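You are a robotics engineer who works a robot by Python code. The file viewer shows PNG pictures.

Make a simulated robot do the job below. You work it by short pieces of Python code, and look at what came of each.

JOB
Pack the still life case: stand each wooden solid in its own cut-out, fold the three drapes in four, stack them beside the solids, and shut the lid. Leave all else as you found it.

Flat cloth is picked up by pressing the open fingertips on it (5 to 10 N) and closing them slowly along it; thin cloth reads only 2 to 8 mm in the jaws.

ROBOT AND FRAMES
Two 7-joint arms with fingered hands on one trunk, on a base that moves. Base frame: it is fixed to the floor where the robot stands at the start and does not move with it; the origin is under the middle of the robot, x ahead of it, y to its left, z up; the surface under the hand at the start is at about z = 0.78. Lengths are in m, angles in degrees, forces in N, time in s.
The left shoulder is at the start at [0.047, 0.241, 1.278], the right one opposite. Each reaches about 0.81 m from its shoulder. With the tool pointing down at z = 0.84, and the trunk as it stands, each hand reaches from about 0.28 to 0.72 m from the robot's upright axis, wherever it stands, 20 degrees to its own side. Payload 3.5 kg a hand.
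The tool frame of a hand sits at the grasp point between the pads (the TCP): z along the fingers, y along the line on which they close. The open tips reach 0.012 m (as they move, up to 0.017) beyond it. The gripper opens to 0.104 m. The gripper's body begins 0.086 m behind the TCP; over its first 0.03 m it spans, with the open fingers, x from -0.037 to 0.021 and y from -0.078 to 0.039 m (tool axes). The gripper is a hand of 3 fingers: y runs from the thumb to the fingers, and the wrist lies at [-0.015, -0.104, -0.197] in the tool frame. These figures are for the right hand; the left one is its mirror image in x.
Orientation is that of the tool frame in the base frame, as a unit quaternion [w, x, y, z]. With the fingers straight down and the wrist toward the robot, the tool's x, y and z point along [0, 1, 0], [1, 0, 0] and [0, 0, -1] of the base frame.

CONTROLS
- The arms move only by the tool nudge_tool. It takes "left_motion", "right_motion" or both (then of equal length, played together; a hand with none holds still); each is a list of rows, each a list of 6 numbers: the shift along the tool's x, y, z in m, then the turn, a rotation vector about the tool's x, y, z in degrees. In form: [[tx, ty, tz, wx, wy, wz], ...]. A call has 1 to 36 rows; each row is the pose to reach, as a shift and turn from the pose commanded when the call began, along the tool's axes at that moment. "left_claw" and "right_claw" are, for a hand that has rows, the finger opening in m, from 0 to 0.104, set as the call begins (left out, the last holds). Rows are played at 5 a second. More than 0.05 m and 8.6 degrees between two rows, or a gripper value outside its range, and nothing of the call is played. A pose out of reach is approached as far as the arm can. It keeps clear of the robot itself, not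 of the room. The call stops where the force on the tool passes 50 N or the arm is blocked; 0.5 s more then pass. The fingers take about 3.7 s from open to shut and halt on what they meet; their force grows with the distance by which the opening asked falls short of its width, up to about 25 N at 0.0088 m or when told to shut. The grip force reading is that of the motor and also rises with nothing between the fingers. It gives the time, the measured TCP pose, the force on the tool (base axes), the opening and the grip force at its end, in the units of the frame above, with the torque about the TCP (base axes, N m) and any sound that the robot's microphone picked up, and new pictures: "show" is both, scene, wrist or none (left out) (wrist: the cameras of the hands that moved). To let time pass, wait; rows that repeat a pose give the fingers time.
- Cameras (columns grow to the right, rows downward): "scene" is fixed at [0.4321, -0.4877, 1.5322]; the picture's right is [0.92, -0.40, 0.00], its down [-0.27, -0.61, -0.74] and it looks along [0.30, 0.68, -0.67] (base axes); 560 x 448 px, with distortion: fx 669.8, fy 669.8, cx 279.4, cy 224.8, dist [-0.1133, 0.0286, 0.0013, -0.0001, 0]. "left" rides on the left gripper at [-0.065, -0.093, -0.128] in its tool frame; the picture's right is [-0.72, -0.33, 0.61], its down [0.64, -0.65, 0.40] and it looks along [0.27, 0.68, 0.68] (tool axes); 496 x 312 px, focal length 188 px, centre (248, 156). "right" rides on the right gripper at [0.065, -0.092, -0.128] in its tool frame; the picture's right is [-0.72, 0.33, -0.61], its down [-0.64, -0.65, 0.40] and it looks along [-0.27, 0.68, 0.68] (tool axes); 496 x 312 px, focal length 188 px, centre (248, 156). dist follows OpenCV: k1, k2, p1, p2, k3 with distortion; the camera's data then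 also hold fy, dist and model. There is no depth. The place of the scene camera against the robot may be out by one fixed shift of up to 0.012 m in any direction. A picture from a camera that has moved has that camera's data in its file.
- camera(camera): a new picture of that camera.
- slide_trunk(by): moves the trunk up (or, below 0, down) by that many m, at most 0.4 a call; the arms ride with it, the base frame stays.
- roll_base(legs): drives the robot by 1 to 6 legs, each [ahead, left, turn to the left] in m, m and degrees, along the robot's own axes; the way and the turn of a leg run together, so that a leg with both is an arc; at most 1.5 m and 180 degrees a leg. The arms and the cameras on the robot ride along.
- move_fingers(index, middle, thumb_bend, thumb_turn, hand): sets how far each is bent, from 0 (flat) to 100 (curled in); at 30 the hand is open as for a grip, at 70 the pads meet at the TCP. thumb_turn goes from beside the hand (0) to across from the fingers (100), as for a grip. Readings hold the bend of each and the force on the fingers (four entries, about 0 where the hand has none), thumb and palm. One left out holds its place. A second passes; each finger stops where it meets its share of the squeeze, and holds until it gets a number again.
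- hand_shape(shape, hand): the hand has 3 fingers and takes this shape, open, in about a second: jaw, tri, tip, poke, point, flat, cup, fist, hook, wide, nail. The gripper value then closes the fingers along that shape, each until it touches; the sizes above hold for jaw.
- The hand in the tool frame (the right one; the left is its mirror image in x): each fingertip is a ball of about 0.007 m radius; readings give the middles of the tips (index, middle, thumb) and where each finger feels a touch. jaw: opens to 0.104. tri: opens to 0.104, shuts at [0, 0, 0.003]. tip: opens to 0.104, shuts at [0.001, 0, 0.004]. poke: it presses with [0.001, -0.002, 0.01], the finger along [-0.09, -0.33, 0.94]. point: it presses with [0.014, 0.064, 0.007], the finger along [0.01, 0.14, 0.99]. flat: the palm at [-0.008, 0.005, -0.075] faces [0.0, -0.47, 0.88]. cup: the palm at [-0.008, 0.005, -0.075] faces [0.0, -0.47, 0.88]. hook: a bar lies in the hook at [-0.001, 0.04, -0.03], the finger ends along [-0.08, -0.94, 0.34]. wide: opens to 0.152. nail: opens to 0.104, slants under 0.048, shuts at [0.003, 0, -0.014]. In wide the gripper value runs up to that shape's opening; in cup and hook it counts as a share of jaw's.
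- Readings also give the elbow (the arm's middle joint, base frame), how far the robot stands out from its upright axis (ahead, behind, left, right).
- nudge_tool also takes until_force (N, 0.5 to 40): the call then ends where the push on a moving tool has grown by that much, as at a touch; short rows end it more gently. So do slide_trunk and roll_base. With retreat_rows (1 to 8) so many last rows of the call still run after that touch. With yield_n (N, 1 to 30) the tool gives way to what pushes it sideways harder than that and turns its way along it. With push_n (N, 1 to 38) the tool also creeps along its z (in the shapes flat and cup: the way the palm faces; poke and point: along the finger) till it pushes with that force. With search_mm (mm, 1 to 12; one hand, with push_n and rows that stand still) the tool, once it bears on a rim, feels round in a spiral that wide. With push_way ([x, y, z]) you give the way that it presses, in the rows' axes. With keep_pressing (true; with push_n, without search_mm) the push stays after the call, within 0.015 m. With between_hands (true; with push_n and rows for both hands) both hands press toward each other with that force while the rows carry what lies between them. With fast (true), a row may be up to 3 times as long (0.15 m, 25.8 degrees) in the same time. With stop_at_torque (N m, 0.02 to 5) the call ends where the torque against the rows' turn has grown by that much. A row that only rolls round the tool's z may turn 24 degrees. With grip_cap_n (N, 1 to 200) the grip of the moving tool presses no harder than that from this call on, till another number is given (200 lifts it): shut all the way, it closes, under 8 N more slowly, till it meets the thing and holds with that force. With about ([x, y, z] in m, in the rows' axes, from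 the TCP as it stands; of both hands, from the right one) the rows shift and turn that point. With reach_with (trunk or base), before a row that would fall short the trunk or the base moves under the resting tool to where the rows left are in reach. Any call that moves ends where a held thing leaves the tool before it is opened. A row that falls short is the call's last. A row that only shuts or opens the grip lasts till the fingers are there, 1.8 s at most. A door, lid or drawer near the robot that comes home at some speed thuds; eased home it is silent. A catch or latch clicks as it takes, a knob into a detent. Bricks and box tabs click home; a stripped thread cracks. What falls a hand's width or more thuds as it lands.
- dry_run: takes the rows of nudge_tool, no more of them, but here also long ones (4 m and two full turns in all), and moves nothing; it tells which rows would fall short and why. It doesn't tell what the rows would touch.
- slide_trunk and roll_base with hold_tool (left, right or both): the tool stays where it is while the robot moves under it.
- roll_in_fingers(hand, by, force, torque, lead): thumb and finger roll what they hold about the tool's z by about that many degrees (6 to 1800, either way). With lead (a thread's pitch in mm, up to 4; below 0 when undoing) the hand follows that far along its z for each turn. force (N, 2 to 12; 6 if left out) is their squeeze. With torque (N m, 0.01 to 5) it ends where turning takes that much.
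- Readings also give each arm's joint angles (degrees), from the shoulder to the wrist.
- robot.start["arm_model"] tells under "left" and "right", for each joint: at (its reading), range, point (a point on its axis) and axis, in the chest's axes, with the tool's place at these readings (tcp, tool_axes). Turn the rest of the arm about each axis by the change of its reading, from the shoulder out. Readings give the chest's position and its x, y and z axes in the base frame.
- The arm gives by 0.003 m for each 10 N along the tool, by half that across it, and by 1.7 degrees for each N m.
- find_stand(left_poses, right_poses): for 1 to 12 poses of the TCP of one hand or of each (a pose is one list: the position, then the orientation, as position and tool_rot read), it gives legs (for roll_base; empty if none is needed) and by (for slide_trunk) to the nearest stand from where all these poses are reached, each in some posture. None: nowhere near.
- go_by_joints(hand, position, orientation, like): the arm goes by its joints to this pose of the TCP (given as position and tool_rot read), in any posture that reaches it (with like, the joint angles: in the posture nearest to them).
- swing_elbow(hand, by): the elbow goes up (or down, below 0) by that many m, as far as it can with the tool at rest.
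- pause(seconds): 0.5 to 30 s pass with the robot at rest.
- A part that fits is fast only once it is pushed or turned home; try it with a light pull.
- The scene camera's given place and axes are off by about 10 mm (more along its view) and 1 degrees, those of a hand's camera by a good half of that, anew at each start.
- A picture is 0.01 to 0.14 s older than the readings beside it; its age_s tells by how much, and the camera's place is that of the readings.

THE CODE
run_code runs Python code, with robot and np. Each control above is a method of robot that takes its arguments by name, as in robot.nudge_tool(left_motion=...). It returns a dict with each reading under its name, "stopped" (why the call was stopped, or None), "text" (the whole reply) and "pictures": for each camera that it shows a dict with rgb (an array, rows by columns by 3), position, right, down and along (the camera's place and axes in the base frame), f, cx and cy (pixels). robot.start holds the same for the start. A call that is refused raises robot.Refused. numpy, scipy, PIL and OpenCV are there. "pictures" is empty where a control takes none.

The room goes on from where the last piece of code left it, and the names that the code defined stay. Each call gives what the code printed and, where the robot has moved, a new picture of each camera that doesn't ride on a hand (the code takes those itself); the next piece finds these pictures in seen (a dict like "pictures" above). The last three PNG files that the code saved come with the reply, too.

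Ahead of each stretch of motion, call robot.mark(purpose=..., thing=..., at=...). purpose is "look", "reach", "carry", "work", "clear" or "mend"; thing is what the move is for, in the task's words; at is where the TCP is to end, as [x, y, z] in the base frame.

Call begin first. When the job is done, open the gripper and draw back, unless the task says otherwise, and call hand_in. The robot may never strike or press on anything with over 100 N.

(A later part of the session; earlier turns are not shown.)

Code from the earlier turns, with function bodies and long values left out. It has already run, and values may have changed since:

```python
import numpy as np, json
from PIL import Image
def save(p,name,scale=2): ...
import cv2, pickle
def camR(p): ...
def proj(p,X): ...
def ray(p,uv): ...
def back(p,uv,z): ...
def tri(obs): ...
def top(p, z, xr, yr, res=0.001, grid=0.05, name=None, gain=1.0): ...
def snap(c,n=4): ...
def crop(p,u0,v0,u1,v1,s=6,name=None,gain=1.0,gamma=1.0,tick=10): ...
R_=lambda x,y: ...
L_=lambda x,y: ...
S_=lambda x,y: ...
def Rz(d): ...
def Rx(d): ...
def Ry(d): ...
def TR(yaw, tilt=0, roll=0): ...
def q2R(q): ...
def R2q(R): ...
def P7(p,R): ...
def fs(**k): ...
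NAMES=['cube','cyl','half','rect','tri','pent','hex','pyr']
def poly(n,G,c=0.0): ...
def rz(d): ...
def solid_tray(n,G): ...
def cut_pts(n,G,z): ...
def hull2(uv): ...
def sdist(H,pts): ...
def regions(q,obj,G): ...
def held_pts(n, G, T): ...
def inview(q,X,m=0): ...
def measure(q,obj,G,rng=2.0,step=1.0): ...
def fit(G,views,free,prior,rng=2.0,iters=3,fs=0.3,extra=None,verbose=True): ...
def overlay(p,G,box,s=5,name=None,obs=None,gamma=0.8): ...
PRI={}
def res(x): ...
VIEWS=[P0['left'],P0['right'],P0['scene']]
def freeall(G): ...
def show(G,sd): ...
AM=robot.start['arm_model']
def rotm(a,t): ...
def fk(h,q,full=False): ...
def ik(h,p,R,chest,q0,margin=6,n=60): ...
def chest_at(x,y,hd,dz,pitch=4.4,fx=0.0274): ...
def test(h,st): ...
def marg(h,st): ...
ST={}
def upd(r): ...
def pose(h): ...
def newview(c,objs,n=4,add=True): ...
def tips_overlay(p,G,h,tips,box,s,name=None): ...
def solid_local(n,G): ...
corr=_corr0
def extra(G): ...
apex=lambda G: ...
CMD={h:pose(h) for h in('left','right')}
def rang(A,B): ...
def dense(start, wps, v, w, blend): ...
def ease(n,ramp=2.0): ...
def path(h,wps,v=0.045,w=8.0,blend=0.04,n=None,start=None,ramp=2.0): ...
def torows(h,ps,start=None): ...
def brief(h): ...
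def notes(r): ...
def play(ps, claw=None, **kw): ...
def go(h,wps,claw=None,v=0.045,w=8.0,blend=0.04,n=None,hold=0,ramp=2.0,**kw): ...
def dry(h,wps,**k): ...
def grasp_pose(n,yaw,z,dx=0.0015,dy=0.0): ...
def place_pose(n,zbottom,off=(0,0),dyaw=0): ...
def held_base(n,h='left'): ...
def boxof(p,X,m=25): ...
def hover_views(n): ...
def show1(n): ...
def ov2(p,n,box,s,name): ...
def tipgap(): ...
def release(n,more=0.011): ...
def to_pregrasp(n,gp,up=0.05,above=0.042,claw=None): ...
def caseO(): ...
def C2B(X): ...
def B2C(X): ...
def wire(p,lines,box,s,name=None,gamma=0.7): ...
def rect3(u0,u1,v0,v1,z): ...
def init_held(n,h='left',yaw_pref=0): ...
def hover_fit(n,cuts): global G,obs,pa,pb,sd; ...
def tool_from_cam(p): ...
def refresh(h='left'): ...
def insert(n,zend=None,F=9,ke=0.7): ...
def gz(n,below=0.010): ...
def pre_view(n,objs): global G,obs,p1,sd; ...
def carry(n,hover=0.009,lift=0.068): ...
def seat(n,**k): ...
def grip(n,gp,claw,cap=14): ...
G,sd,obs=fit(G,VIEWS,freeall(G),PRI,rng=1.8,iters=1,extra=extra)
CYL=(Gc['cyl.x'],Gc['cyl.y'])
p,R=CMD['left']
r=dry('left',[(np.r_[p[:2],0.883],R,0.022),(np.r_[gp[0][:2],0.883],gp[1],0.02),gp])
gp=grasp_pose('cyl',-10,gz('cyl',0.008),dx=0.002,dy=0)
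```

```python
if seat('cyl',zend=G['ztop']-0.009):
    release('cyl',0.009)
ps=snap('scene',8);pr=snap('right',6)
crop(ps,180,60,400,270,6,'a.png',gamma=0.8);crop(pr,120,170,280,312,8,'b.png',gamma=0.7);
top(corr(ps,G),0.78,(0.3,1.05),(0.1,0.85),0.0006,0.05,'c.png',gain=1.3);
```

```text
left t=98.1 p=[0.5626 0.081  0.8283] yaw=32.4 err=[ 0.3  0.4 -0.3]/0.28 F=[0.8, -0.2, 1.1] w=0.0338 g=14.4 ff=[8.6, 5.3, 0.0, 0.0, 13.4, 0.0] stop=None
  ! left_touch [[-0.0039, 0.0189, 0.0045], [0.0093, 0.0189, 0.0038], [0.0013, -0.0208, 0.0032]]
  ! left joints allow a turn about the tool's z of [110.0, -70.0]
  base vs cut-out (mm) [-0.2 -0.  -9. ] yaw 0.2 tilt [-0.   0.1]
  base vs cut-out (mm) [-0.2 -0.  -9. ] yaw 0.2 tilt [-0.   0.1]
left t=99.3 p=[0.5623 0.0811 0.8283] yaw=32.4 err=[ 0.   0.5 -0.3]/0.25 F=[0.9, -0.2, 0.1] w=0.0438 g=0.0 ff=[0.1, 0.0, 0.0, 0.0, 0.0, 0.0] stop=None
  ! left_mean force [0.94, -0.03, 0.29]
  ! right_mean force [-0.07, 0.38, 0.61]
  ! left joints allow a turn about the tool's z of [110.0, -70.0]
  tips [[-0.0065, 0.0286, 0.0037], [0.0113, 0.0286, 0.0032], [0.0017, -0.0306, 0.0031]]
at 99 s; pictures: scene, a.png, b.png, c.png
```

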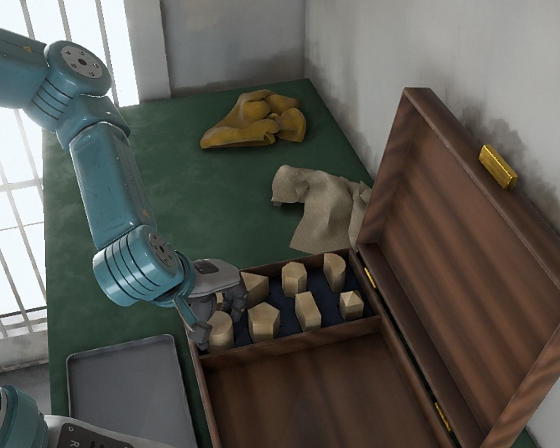

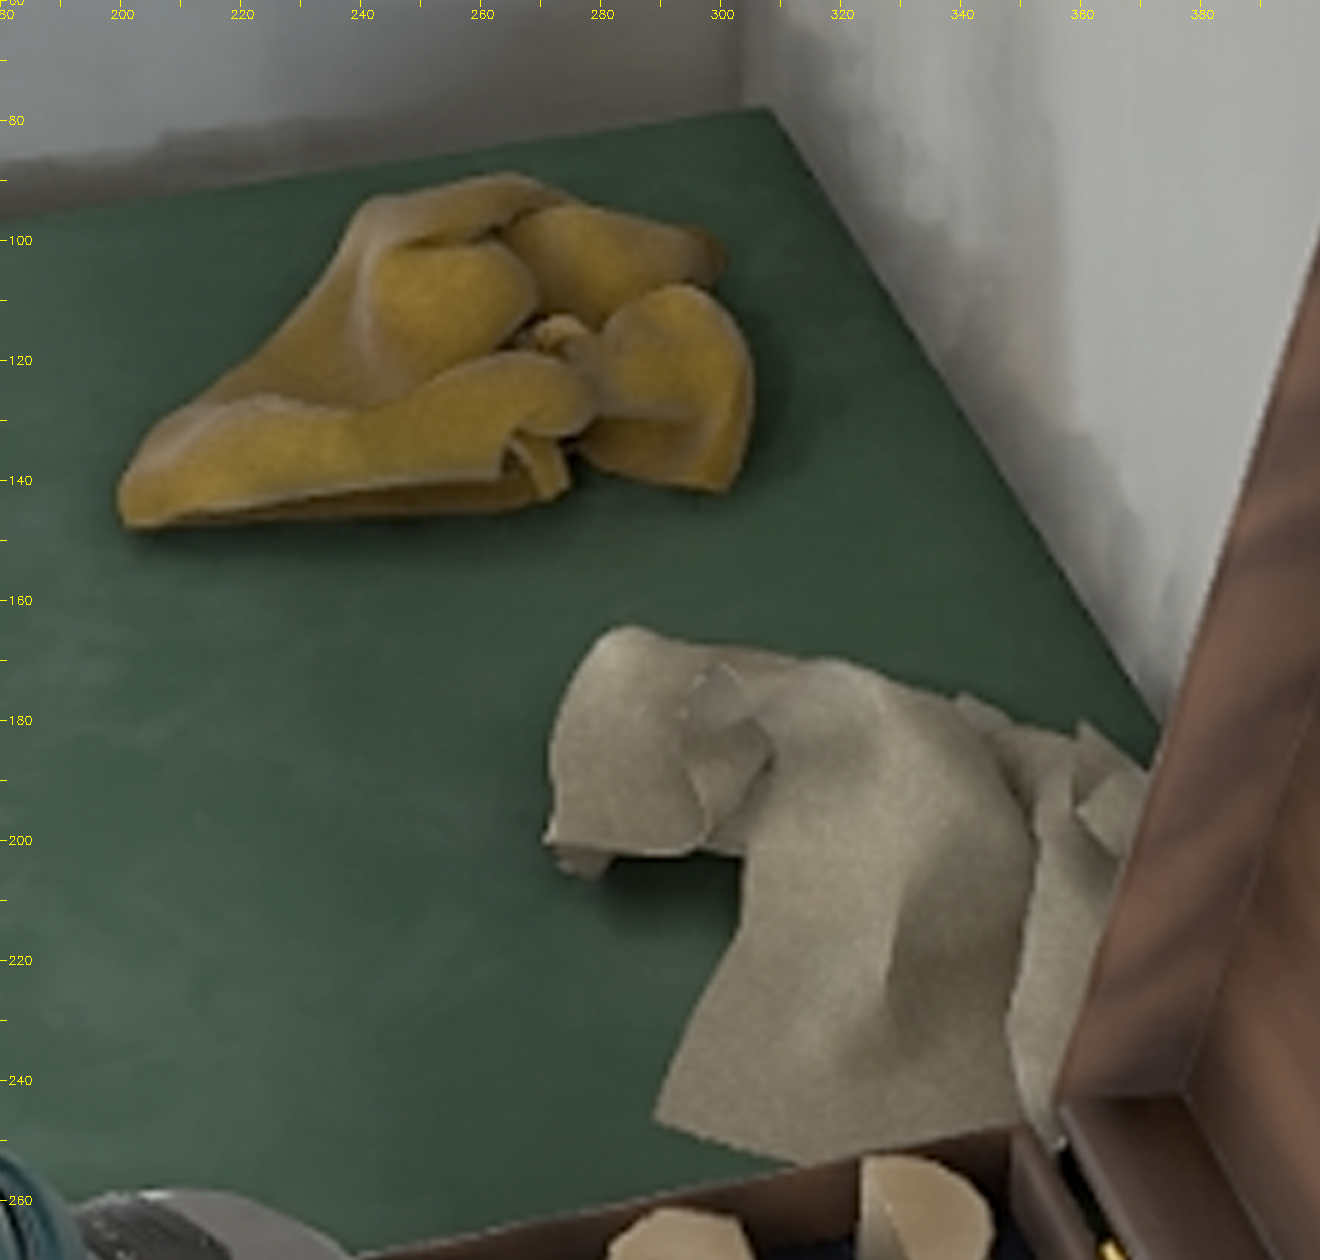

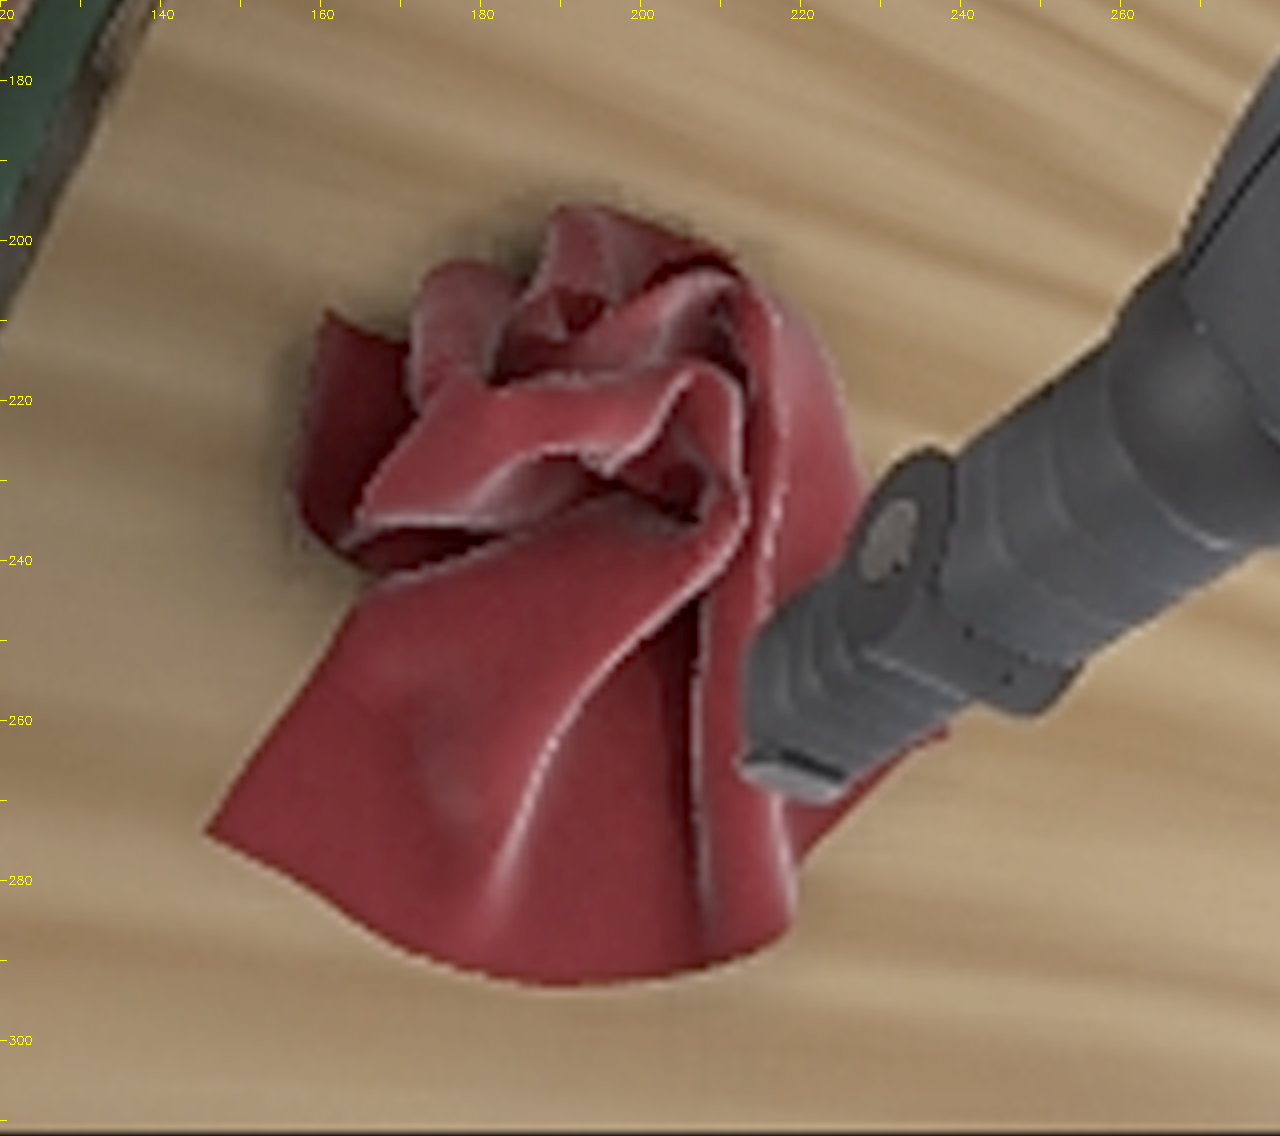

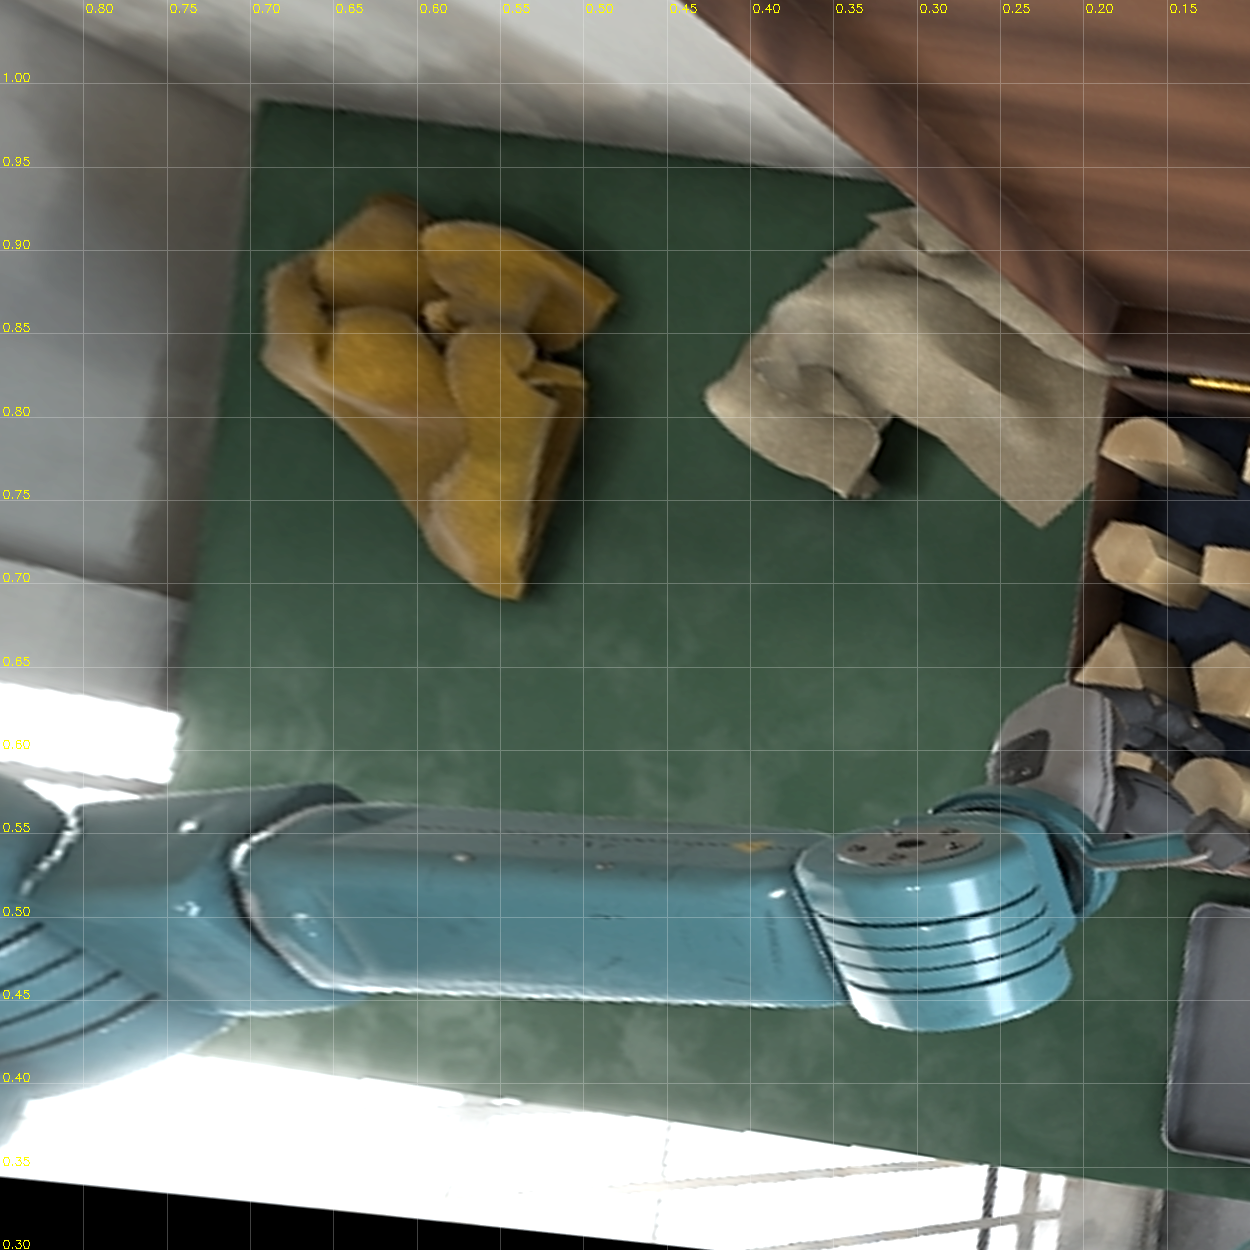

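```python
for i,v in enumerate(VIEWS): print(i,v['cam'],np.round(v['position'],3),np.round(v['along'],2))
q6=corr(VIEWS[6],G)
rim=np.array([(356,48),(362,62),(380,72),(420,72),(460,55),(490,25),(375,20),(402,0)])
for z in [0.4,0.45,0.5,0.55,0.6,0.65,0.7,0.75]:
    X=B2C(back(q6,rim,z))[:,:2]; A=np.c_[2*X,np.ones(len(X))]; s=np.linalg.lstsq(A,(X**2).sum(1),rcond=None)[0]; print(z,s[:2].round(3),np.sqrt(s[2]+s[0]**2+s[1]**2).round(3))
print('robot',B2C([0.068,0.058,0]))
qs=corr(ps,G); print('table',B2C(back(qs,np.array([(48.5,350),(52.5,447),(43,121),(308,78),(372,183)]),0.78)).round(3))
crop(VIEWS[6],250,0,496,130,6,'a.png',gamma=1.3);crop(VIEWS[11],100,0,496,312,3,'b.png',gamma=1.2);
crop(VIEWS[7],50,180,260,312,6,'c.png',gamma=1.2);
```

```text
0 left [0.382 0.098 1.219] [ 0.68  0.27 -0.68]
1 right [ 0.36  -0.104  1.231] [ 0.68 -0.27 -0.68]
2 scene [ 0.432 -0.488  1.532] [ 0.3   0.68 -0.67]
3 left [ 0.457 -0.014  1.218] [ 0.73 -0.05 -0.68]
4 right [ 0.35  -0.188  1.23 ] [ 0.5  -0.54 -0.68]
5 scene [ 0.432 -0.488  1.532] [ 0.3   0.68 -0.67]
6 left [0.515 0.164 0.99 ] [-0.53 -0.51 -0.68]
7 left [0.663 0.068 0.967] [ 0.71  0.17 -0.68]
8 scene [ 0.432 -0.488  1.532] [ 0.3   0.68 -0.67]
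9 left [0.662 0.068 0.959] [ 0.72  0.17 -0.68]
10 scene [ 0.432 -0.488  1.532] [ 0.3   0.68 -0.67]
11 left [ 0.299 -0.004  0.983] [ 0.13 -0.72 -0.68]
12 left [0.655 0.005 0.967] [ 0.71  0.18 -0.68]
13 scene [ 0.432 -0.488  1.532] [ 0.3   0.68 -0.67]
14 left [ 0.4   -0.24   0.995] [ 0.46  0.57 -0.68]
15 left [0.599 0.077 0.973] [ 0.71  0.17 -0.68]
16 scene [ 0.432 -0.488  1.532] [ 0.3   0.68 -0.67]
17 left [ 0.393 -0.128  0.99 ] [ 0.56  0.47 -0.68]
18 left [0.591 0.014 0.967] [ 0.71  0.17 -0.68]
19 scene [ 0.432 -0.488  1.532] [ 0.3   0.68 -0.67]
20 left [0.294 0.039 0.993] [ 0.52 -0.52 -0.68]
21 left [0.536 0.085 0.97 ] [ 0.71  0.17 -0.68]
22 scene [ 0.432 -0.488  1.532] [ 0.3   0.68 -0.67]
23 left [ 0.295 -0.146  0.992] [ 0.72  0.15 -0.68]
24 left [0.526 0.021 0.969] [ 0.71  0.18 -0.68]
25 scene [ 0.432 -0.488  1.532] [ 0.3   0.68 -0.67]
26 left [0.28  0.066 0.987] [ 0.74  0.03 -0.68]
27 left [0.472 0.095 0.966] [ 0.71  0.17 -0.68]
28 scene [ 0.432 -0.488  1.532] [ 0.3   0.68 -0.67]
29 left [ 0.288 -0.007  0.992] [ 0.72  0.15 -0.68]
30 left [ 0.522 -0.022  0.975] [ 0.43  0.59 -0.68]
31 scene [ 0.432 -0.488  1.532] [ 0.3   0.68 -0.67]
0.4 [-0.841  0.222] 0.175
0.45 [-0.782  0.207] 0.161
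0.5 [-0.723  0.191] 0.146
0.55 [-0.665  0.176] 0.131
0.6 [-0.606  0.161] 0.116
0.65 [-0.547  0.146] 0.101
0.7 [-0.488  0.13 ] 0.086
0.75 [-0.429  0.115] 0.072
robot [-0.58258919 -0.12415208  0.        ]
table [[-0.329  0.026  0.78 ]
 [-0.329 -0.129  0.78 ]
 [-0.326  0.623  0.78 ]
 [ 0.244  0.63   0.78 ]
 [ 0.242  0.248  0.78 ]]
at 99 s; pictures: a.png, b.png, c.png
```

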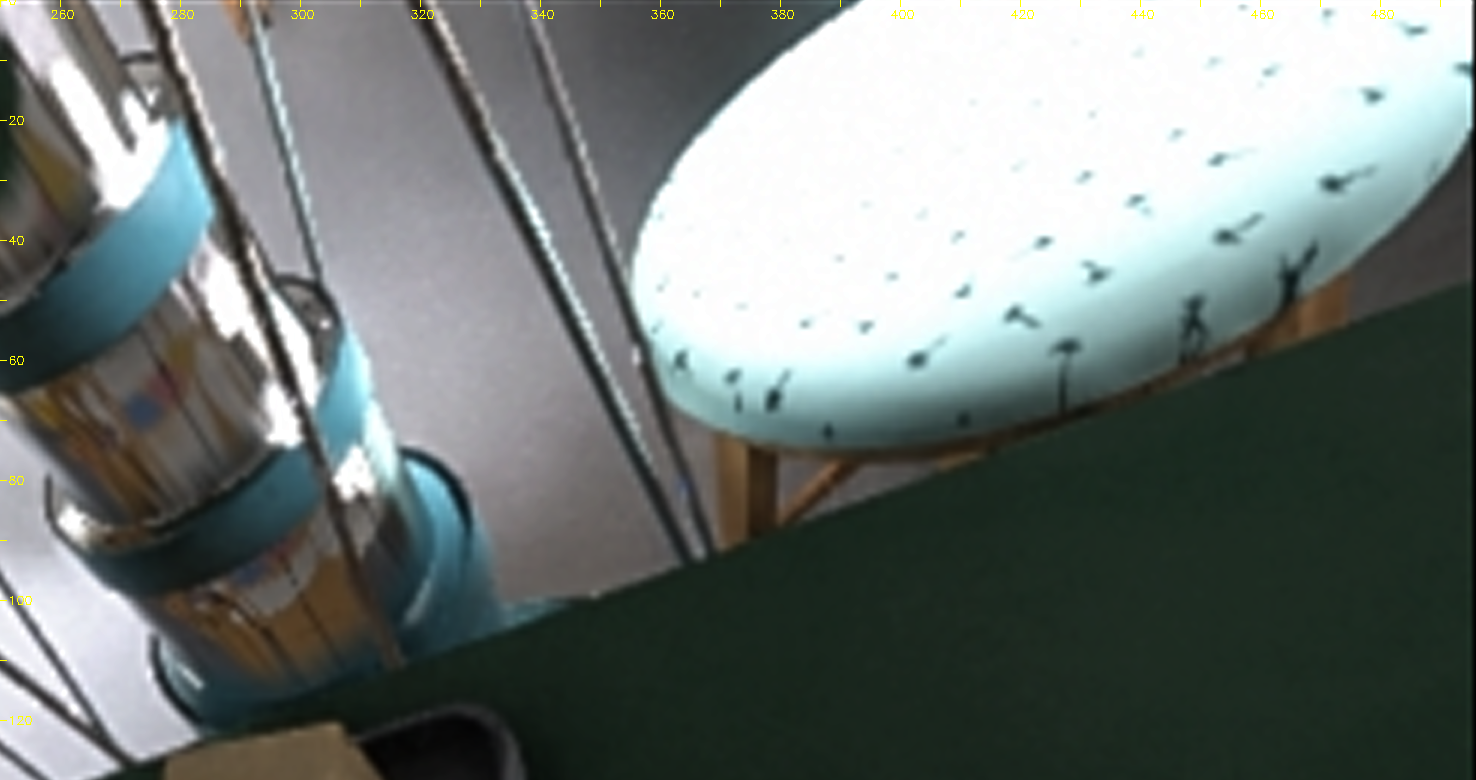

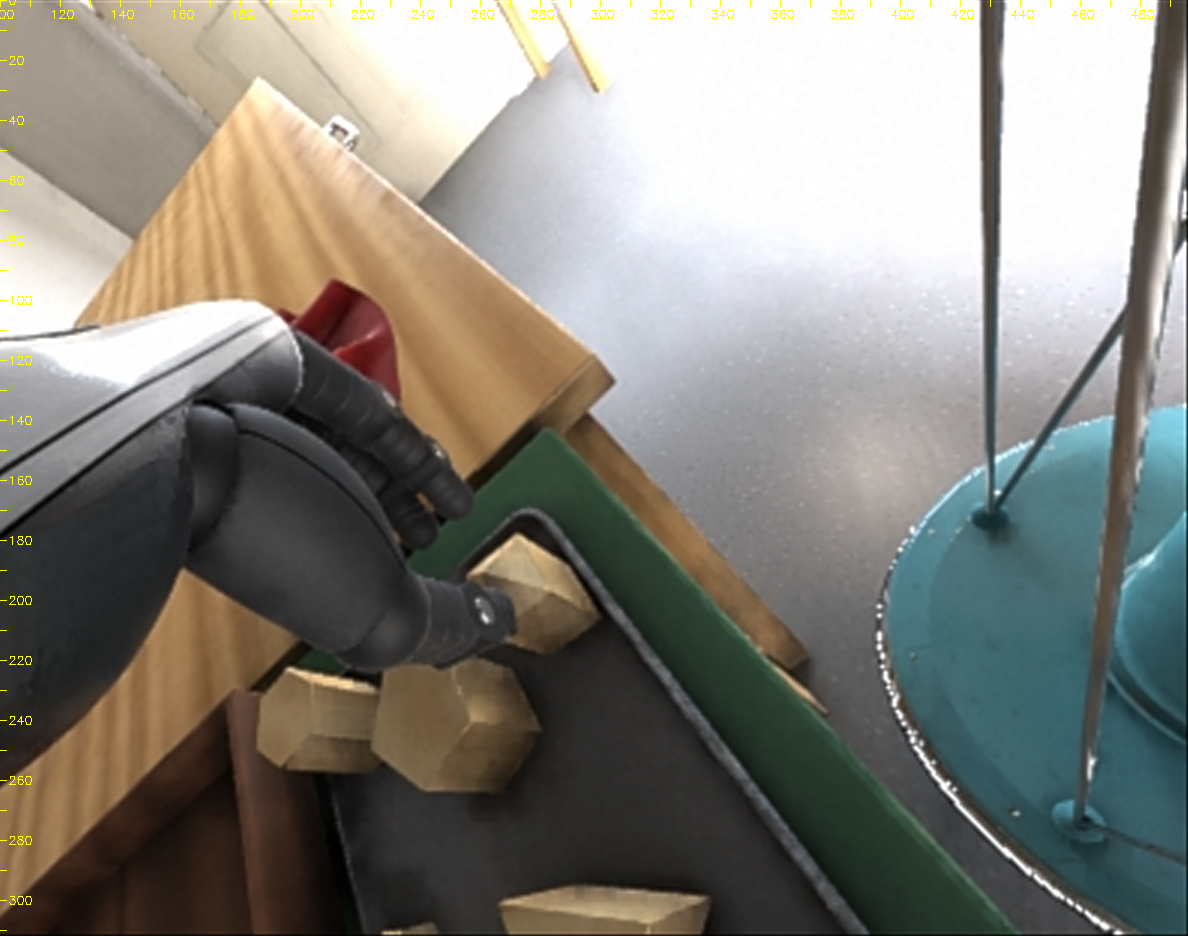

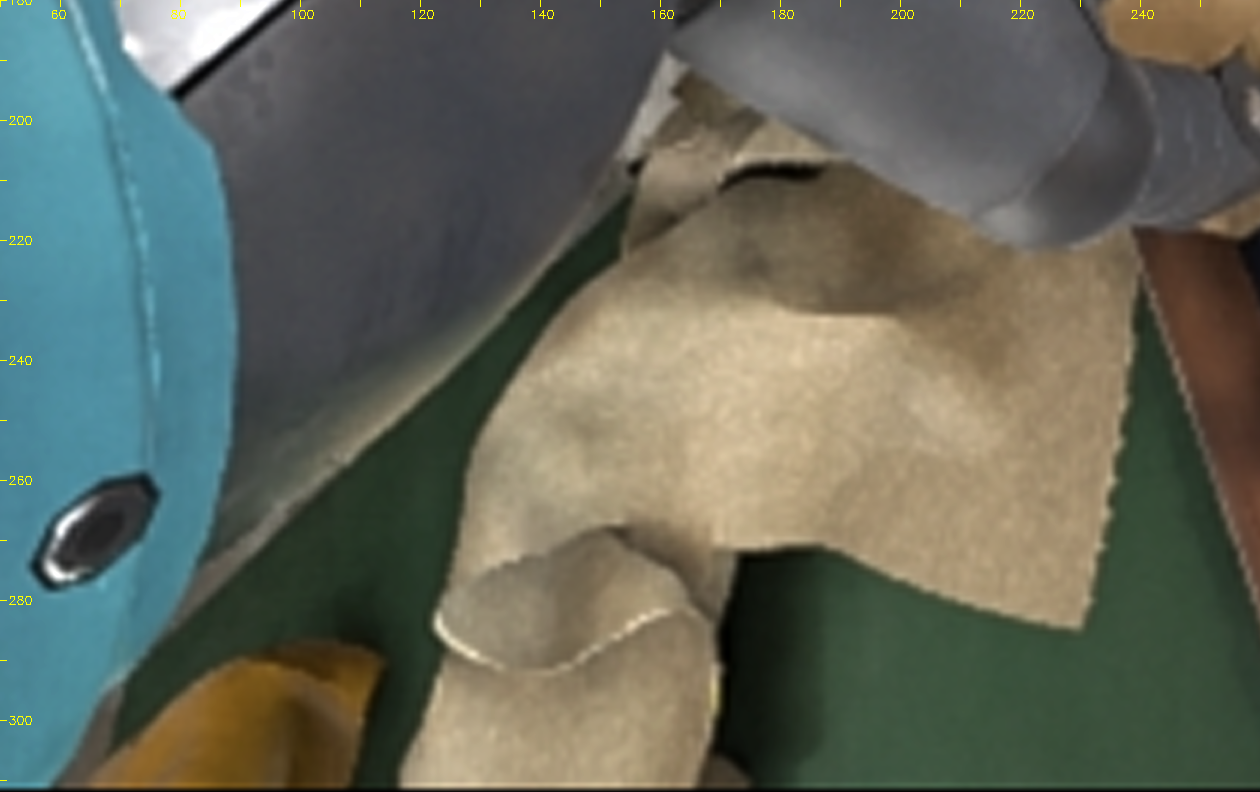

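```python
V=lambda i:corr(VIEWS[i],G)
def topc(q,z,ur,vr,res=0.001,grid=0.05,name=None,gain=1.0,gamma=1.0,marks=()):
    us=np.arange(ur[1],ur[0],-res); vs=np.arange(vr[1],vr[0],-res); U,W=np.meshgrid(us,vs,indexing='ij')
    uv=proj(q,C2B(np.stack([U,W,np.full_like(U,z)],-1))).astype(np.float32)
    im=cv2.remap(q['rgb'],uv[...,0],uv[...,1],cv2.INTER_CUBIC).astype(float)
    im=(255*(np.clip(im*gain,0,255)/255)**gamma).astype(np.uint8).copy(); ov=im.copy()
    gu=np.arange(np.ceil(ur[0]/grid)*grid,ur[1],grid);gv=np.arange(np.ceil(vr[0]/grid)*grid,vr[1],grid)
    for x in gu: r=int(round((ur[1]-x)/res)); cv2.line(ov,(0,r),(im.shape[1],r),(255,255,255),1)
    for y in gv: c=int(round((vr[1]-y)/res)); cv2.line(ov,(c,0),(c,im.shape[0]),(255,255,255),1)
    im=cv2.addWeighted(ov,0.22,im,0.78,0)
    for x in gu: cv2.putText(im,'%.2f'%x,(2,int((ur[1]-x)/res)-2),0,0.42,(0,255,255),1)
    for y in gv: cv2.putText(im,'%.2f'%y,(int((vr[1]-y)/res)+2,12),0,0.42,(0,255,255),1)
    for m in marks: cv2.drawMarker(im,(int((vr[1]-m[1])/res),int((ur[1]-m[0])/res)),(0,255,0),cv2.MARKER_CROSS,12,1)
    if name: Image.fromarray(im).save(name)
    return im
# side table: near left top corner in views 11 and 20, far left corner in views 1 and 4, red corner in views 4 and 11
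for nm,ob in {'near':[(11,(298.5,118)),(20,(374,56))],'far':[(1,(251,146)),(4,(181,83.5))]}.items():
    X,e=tri([(V(i),uv) for i,uv in ob]); print(nm,B2C(X).round(3),np.array(e).ravel())
a=[topc(V(i),0.78,(-0.5,0.3),(-1.3,-0.2),0.0016,0.1) for i in (1,4,11,20)]
Image.fromarray(np.vstack([np.hstack(a[:2]),np.hstack(a[2:])])).save('a.png')
a=[topc(V(i),0.0,(-2.2,0.3),(-2.2,0.8),0.004,0.2,gamma=1.5) for i in (6,11)]
Image.fromarray(np.hstack(a)).save('b.png')
crop(VIEWS[20],150,0,496,312,4,'c.png');
```

```text
near [-0.37  -0.339  0.782] [ 0.3 -1.1 -1.   1.2]
far [ 0.204 -0.338  0.814] [ 0.2 -0.2 -0.2  0.3]
at 99 s; pictures: a.png, b.png, c.png
```

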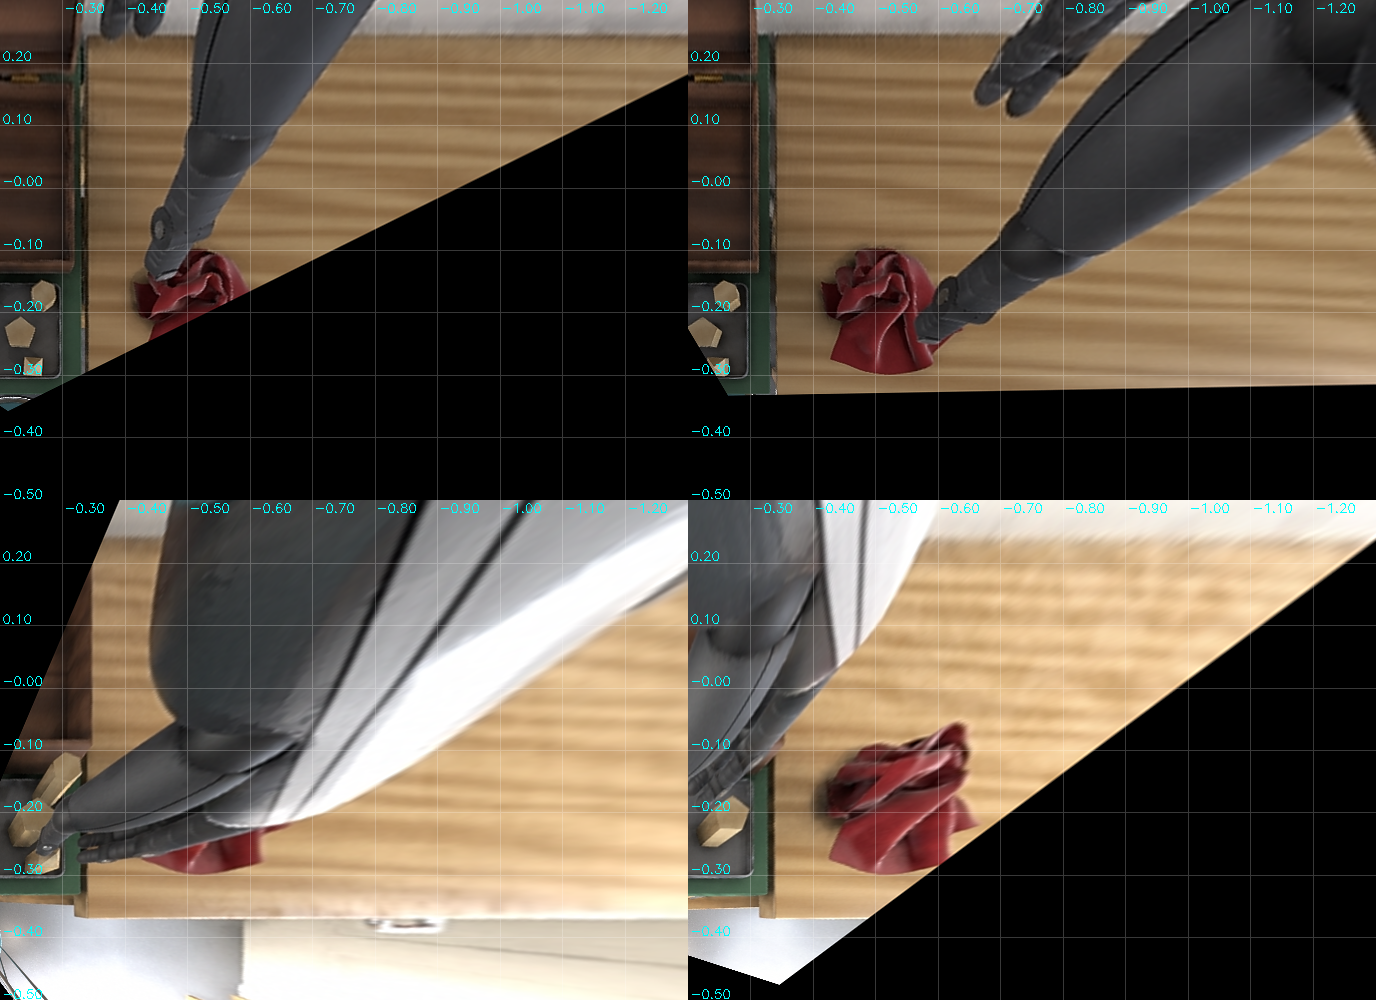

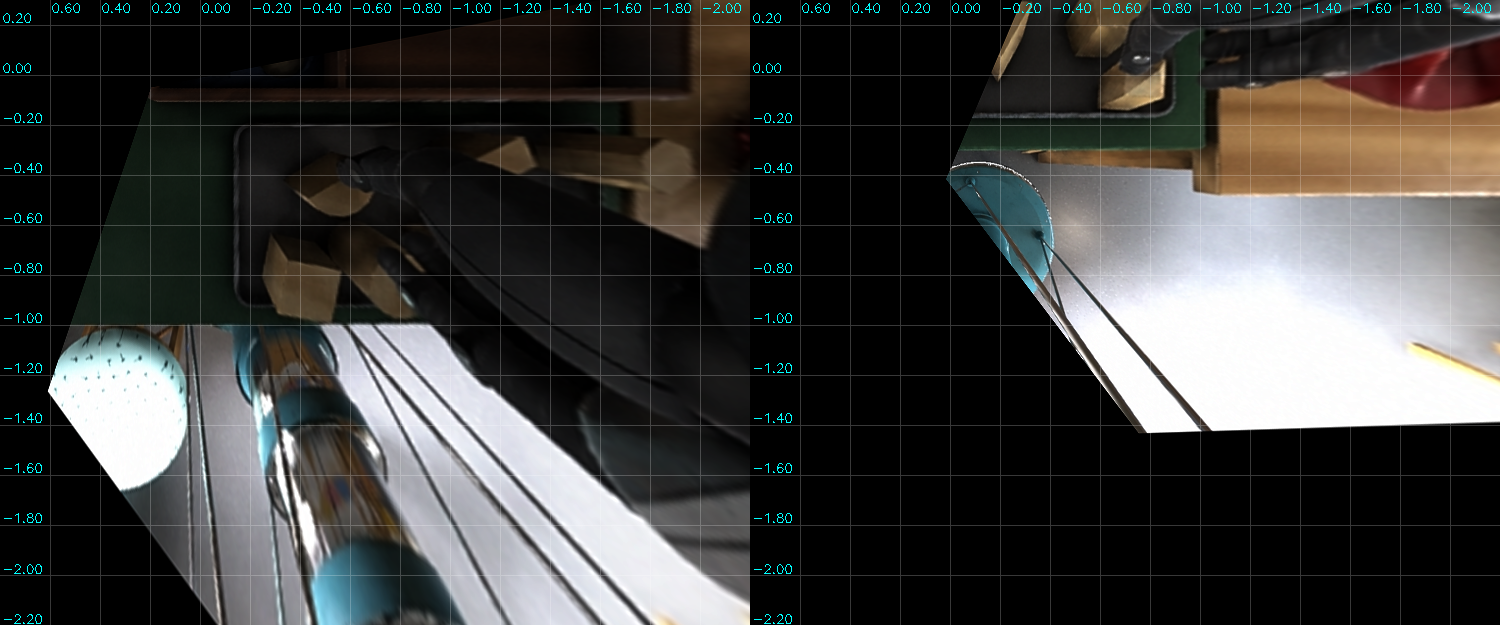

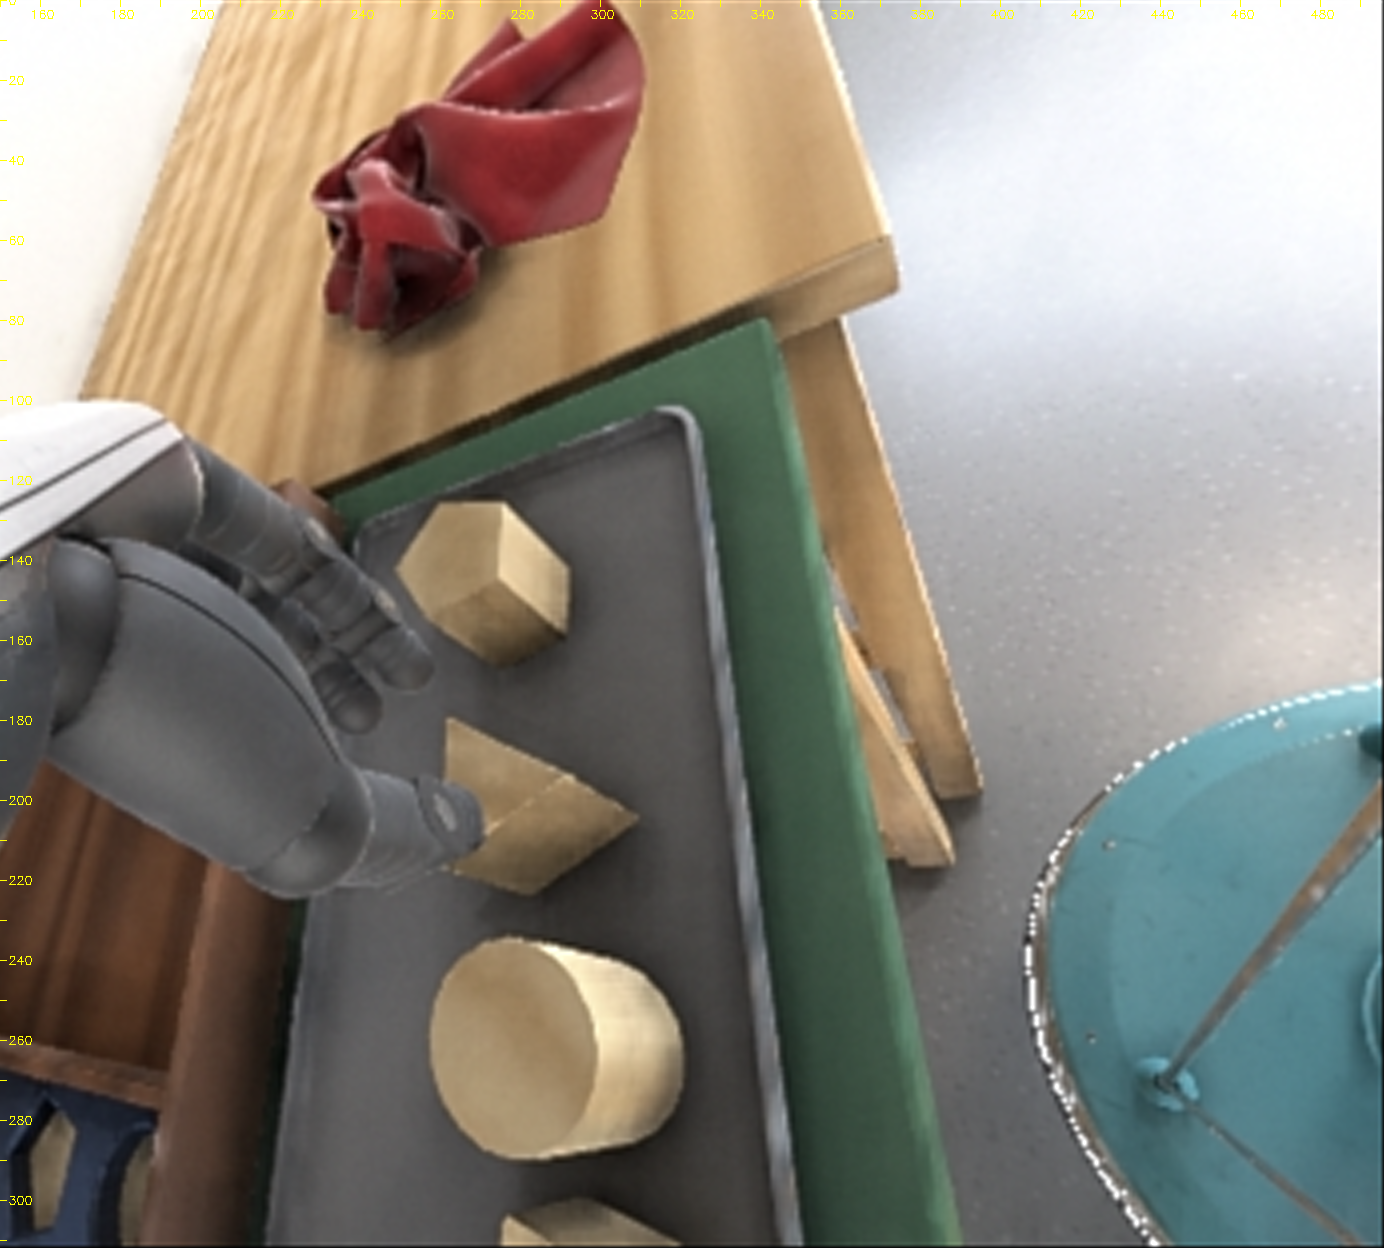

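```python
def TC(yaw,tilt=0,roll=0): return TR(yaw+G['cyaw'],tilt,roll)
for dz in (0.05,0,-0.06,-0.12):
    ch=chest_at(0,0,0,dz); out=[]
    for nm,p,yaw,tilt,roll in [('hang.36',(0.36,0.13,1.13),-45,0,0),('hang.42',(0.42,0.13,1.13),-45,0,0),('hang.46',(0.46,0.13,1.16),-45,0,0),('hang.46t',(0.46,0.13,1.16),-45,25,0),('far.62',(0.62,0.13,0.91),-45,0,0),('far.66',(0.66,0.13,0.91),-45,0,0),('far.70t',(0.70,0.13,0.91),-45,20,0),('fin',(0.48,0.13,0.79),-45,0,0),('mid.56',(0.56,0,0.79),-90,0,0),('mid.5',(0.5,0,0.79),-90,0,0),('mid.38',(0.38,0,0.79),-90,0,0)]:
        q,e,_=ik('left',p,TR(yaw,tilt,roll),ch,AM['left']['at'],n=120,margin=4); out.append('%s %d(%d,%d)'%(nm,e*1000,q[3],q[5]))
    print(dz,' '.join(out))
```

```text
0.05 hang.36 2(140,-72) hang.42 0(127,-76) hang.46 0(117,-79) hang.46t 0(129,-44) far.62 0(46,-42) far.66 8(16,-44) far.70t 23(17,-35) fin 0(72,-23) mid.56 55(26,-43) mid.5 10(13,-51) mid.38 0(71,-31)
0 hang.36 0(139,-85) hang.42 0(126,-83) hang.46 0(115,-85) hang.46t 0(129,-52) far.62 0(56,-48) far.66 0(29,-48) far.70t 5(15,-40) fin 0(83,-33) mid.56 35(29,-47) mid.5 0(37,-51) mid.38 0(82,-38)
-0.06 hang.36 0(135,-93) hang.42 0(122,-90) hang.46 0(110,-92) hang.46t 0(127,-62) far.62 0(64,-56) far.66 0(42,-55) far.70t 0(36,-36) fin 0(94,-42) mid.56 9(21,-61) mid.5 0(56,-54) mid.38 0(93,-47)
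-0.12 hang.36 0(128,-100) hang.42 0(116,-97) hang.46 0(103,-98) hang.46t 0(122,-71) far.62 0(68,-63) far.66 0(48,-62) far.70t 0(46,-41) fin 0(102,-51) mid.56 0(34,-64) mid.5 0(66,-60) mid.38 0(101,-55)
at 99 s; pictures: none, as the robot has not moved
```

```python
def basepose():
    x,y,hd=ST['robot x, y, heading']; return np.array([x,y,0.]),hd
def RB(p,yaw,tilt=0,roll=0):
    o,hd=basepose(); return (o+rz(hd)@np.array(p,float),TR(yaw+hd,tilt,roll))
def CP(u,v,z,yaw,tilt=0,roll=0): return (C2B([u,v,z]),TC(yaw,tilt,roll))
def path2(wl,wr,**k):
    n=k.pop('n',None) or max(len(path('left',wl,**k)),len(path('right',wr,**k)))
    return {'left':path('left',wl,n=n,**k),'right':path('right',wr,n=n,**k)}
def dry2(ps):
    r=robot.dry_run(**{h+'_motion':torows(h,p) for h,p in ps.items()}); ok=r['text'].startswith('every')
    if not ok: print(r['text'])
    return ok
def go2(wl,wr,claw=None,v=0.045,w=8.0,blend=0.04,n=None,hold=0,ramp=2.0,check=True,**kw):
    ps=path2(wl,wr,v=v,w=w,blend=blend,n=n,ramp=ramp)
    for h in ps: ps[h]+=[ps[h][-1]]*hold
    if check and not dry2(ps): raise Exception('out of reach')
    if claw is not None and not isinstance(claw,dict): claw={'left':claw,'right':claw}
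    return play(ps,claw,**kw)
def ride(fn):
    # a base or trunk move: the commanded poses ride along
    old={h:pose(h) for h in CMD}; r=upd(fn())
    for h in CMD:
        new=pose(h); D=new[1]@old[h][1].T; CMD[h]=(new[0]+D@(CMD[h][0]-old[h][0]),D@CMD[h][1])
    o,hd=basepose(); print('base',B2C(o)[:2].round(3),round(hd-G['cyaw'],1),'chest',ST['chest position'],'t',ST['clock'],r['stopped']); notes(r); return r
def leg_to(u,v,hd,frm=None):
    o,h0=frm or basepose(); d=rz(-h0)@(C2B([u,v,0])-o); t=(hd+G['cyaw']-h0+180)%360-180; th=np.radians(t)
    k=1 if abs(th)<1e-6 else (th/2)/np.sin(th/2); a=rz(-t/2)@d*k
    return [float(a[0]),float(a[1]),float(t)]
def drive(*stands,**kw):
    legs=[];frm=None
    for s_ in stands: legs.append(leg_to(*s_,frm)); frm=(C2B([s_[0],s_[1],0]),s_[2]+G['cyaw'])
    return ride(lambda:robot.roll_base(legs=legs,**kw))
def trunk(by,**kw): return ride(lambda:robot.slide_trunk(by=by,**kw))
def notes(r):
    keys=tuple(k+':' for k in r)
    for l in r['text'].split('\n'):
        if l and not l.startswith(keys) and 'allow a turn' not in l and not l.startswith('stopped in'): print('  !',l)
    for k in r:
        if k not in robot.start and 'allow a turn' not in k and 'mean force' not in k and not k.startswith('stopped in'): print('  !',k,r[k])
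def brief(h):
    p,R=pose(h); e=p-CMD[h][0]
    print('%s t=%.1f uvz=%s yaw=%.1f err=%s/%.1f F=%s w=%.4f g=%.1f ff=%s stop=%s'%(h,ST['clock'],B2C(p).round(4),np.degrees(np.arctan2(R[1,1],R[0,1]))-G['cyaw'],(e*1000).round(1),rang(R,CMD[h][1]),ST[h+'_contact_force'],ST[h+'_width'],ST[h+'_grasp_force'],ST[h+'_finger forces'],(ST['stopped'] or '')[:70]))
robot.mark(purpose='reach',thing='red drape',at=C2B([-0.258,-0.46,0.79]).tolist())
p,R=CMD['left']; CMD['right']=pose('right')
go2([(p+[0,0,0.075],R,0.035),RB((0.42,0.14,1.08),-55)],[RB((0.45,-0.13,1.08),60)],claw={'right':0.04})
ps=snap('scene',6)
drive((-0.655,-0.55,0)); trunk(-0.12)
def look(n=3,hands=('left','right')):
    global ql,qr
    out={}
    for h in hands: p=snap(h,n); p['T']={k:pose(k) for k in('left','right')}; out[h]=corr(p,G)
    ql=out.get('left');qr=out.get('right'); HIST.append(out); return out
HIST=[]
look(); crop(ql,0,0,496,312,3,'a.png');crop(qr,0,0,496,312,3,'b.png')
# are the solids seated?
for n in NAMES: G[n+'.px'],G[n+'.py'],G[n+'.pz'],G[n+'.pyaw']=G[n+'.cx'],G[n+'.cy'],G['ztop']-G['depth'],G['cyaw']
ps['objs']=[('p',n) for n in NAMES]; overlay(ps,G,(170,230,390,370),6,'c.png');
```

```text
left t=103.6 uvz=[-0.1387 -0.1181  1.0793] yaw=-72.6 err=[ 0.9  0.3 -0.7]/0.2 F=[0.7, 0.3, 0.5] w=0.0437 g=0.1 ff=[0.0, 0.0, 0.0, 0.1, 0.0, 0.1] stop=
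right t=103.6 uvz=[-0.1952 -0.3845  1.0793] yaw=40.1 err=[-2.2  0.7 -0.7]/2.3 F=[0.0, 0.1, 0.5] w=0.0403 g=0.2 ff=[0.1, 0.1, 0.0, 0.0, 0.0, 0.1] stop=
base [-0.653 -0.542] -0.1 chest [-0.031, -0.3515, 1.2796] t 106.3 None
base [-0.653 -0.543] -0.1 chest [0.0009, -0.3573, 1.1598] t 108.3 None
at 108 s; pictures: scene, a.png, b.png, c.png
```

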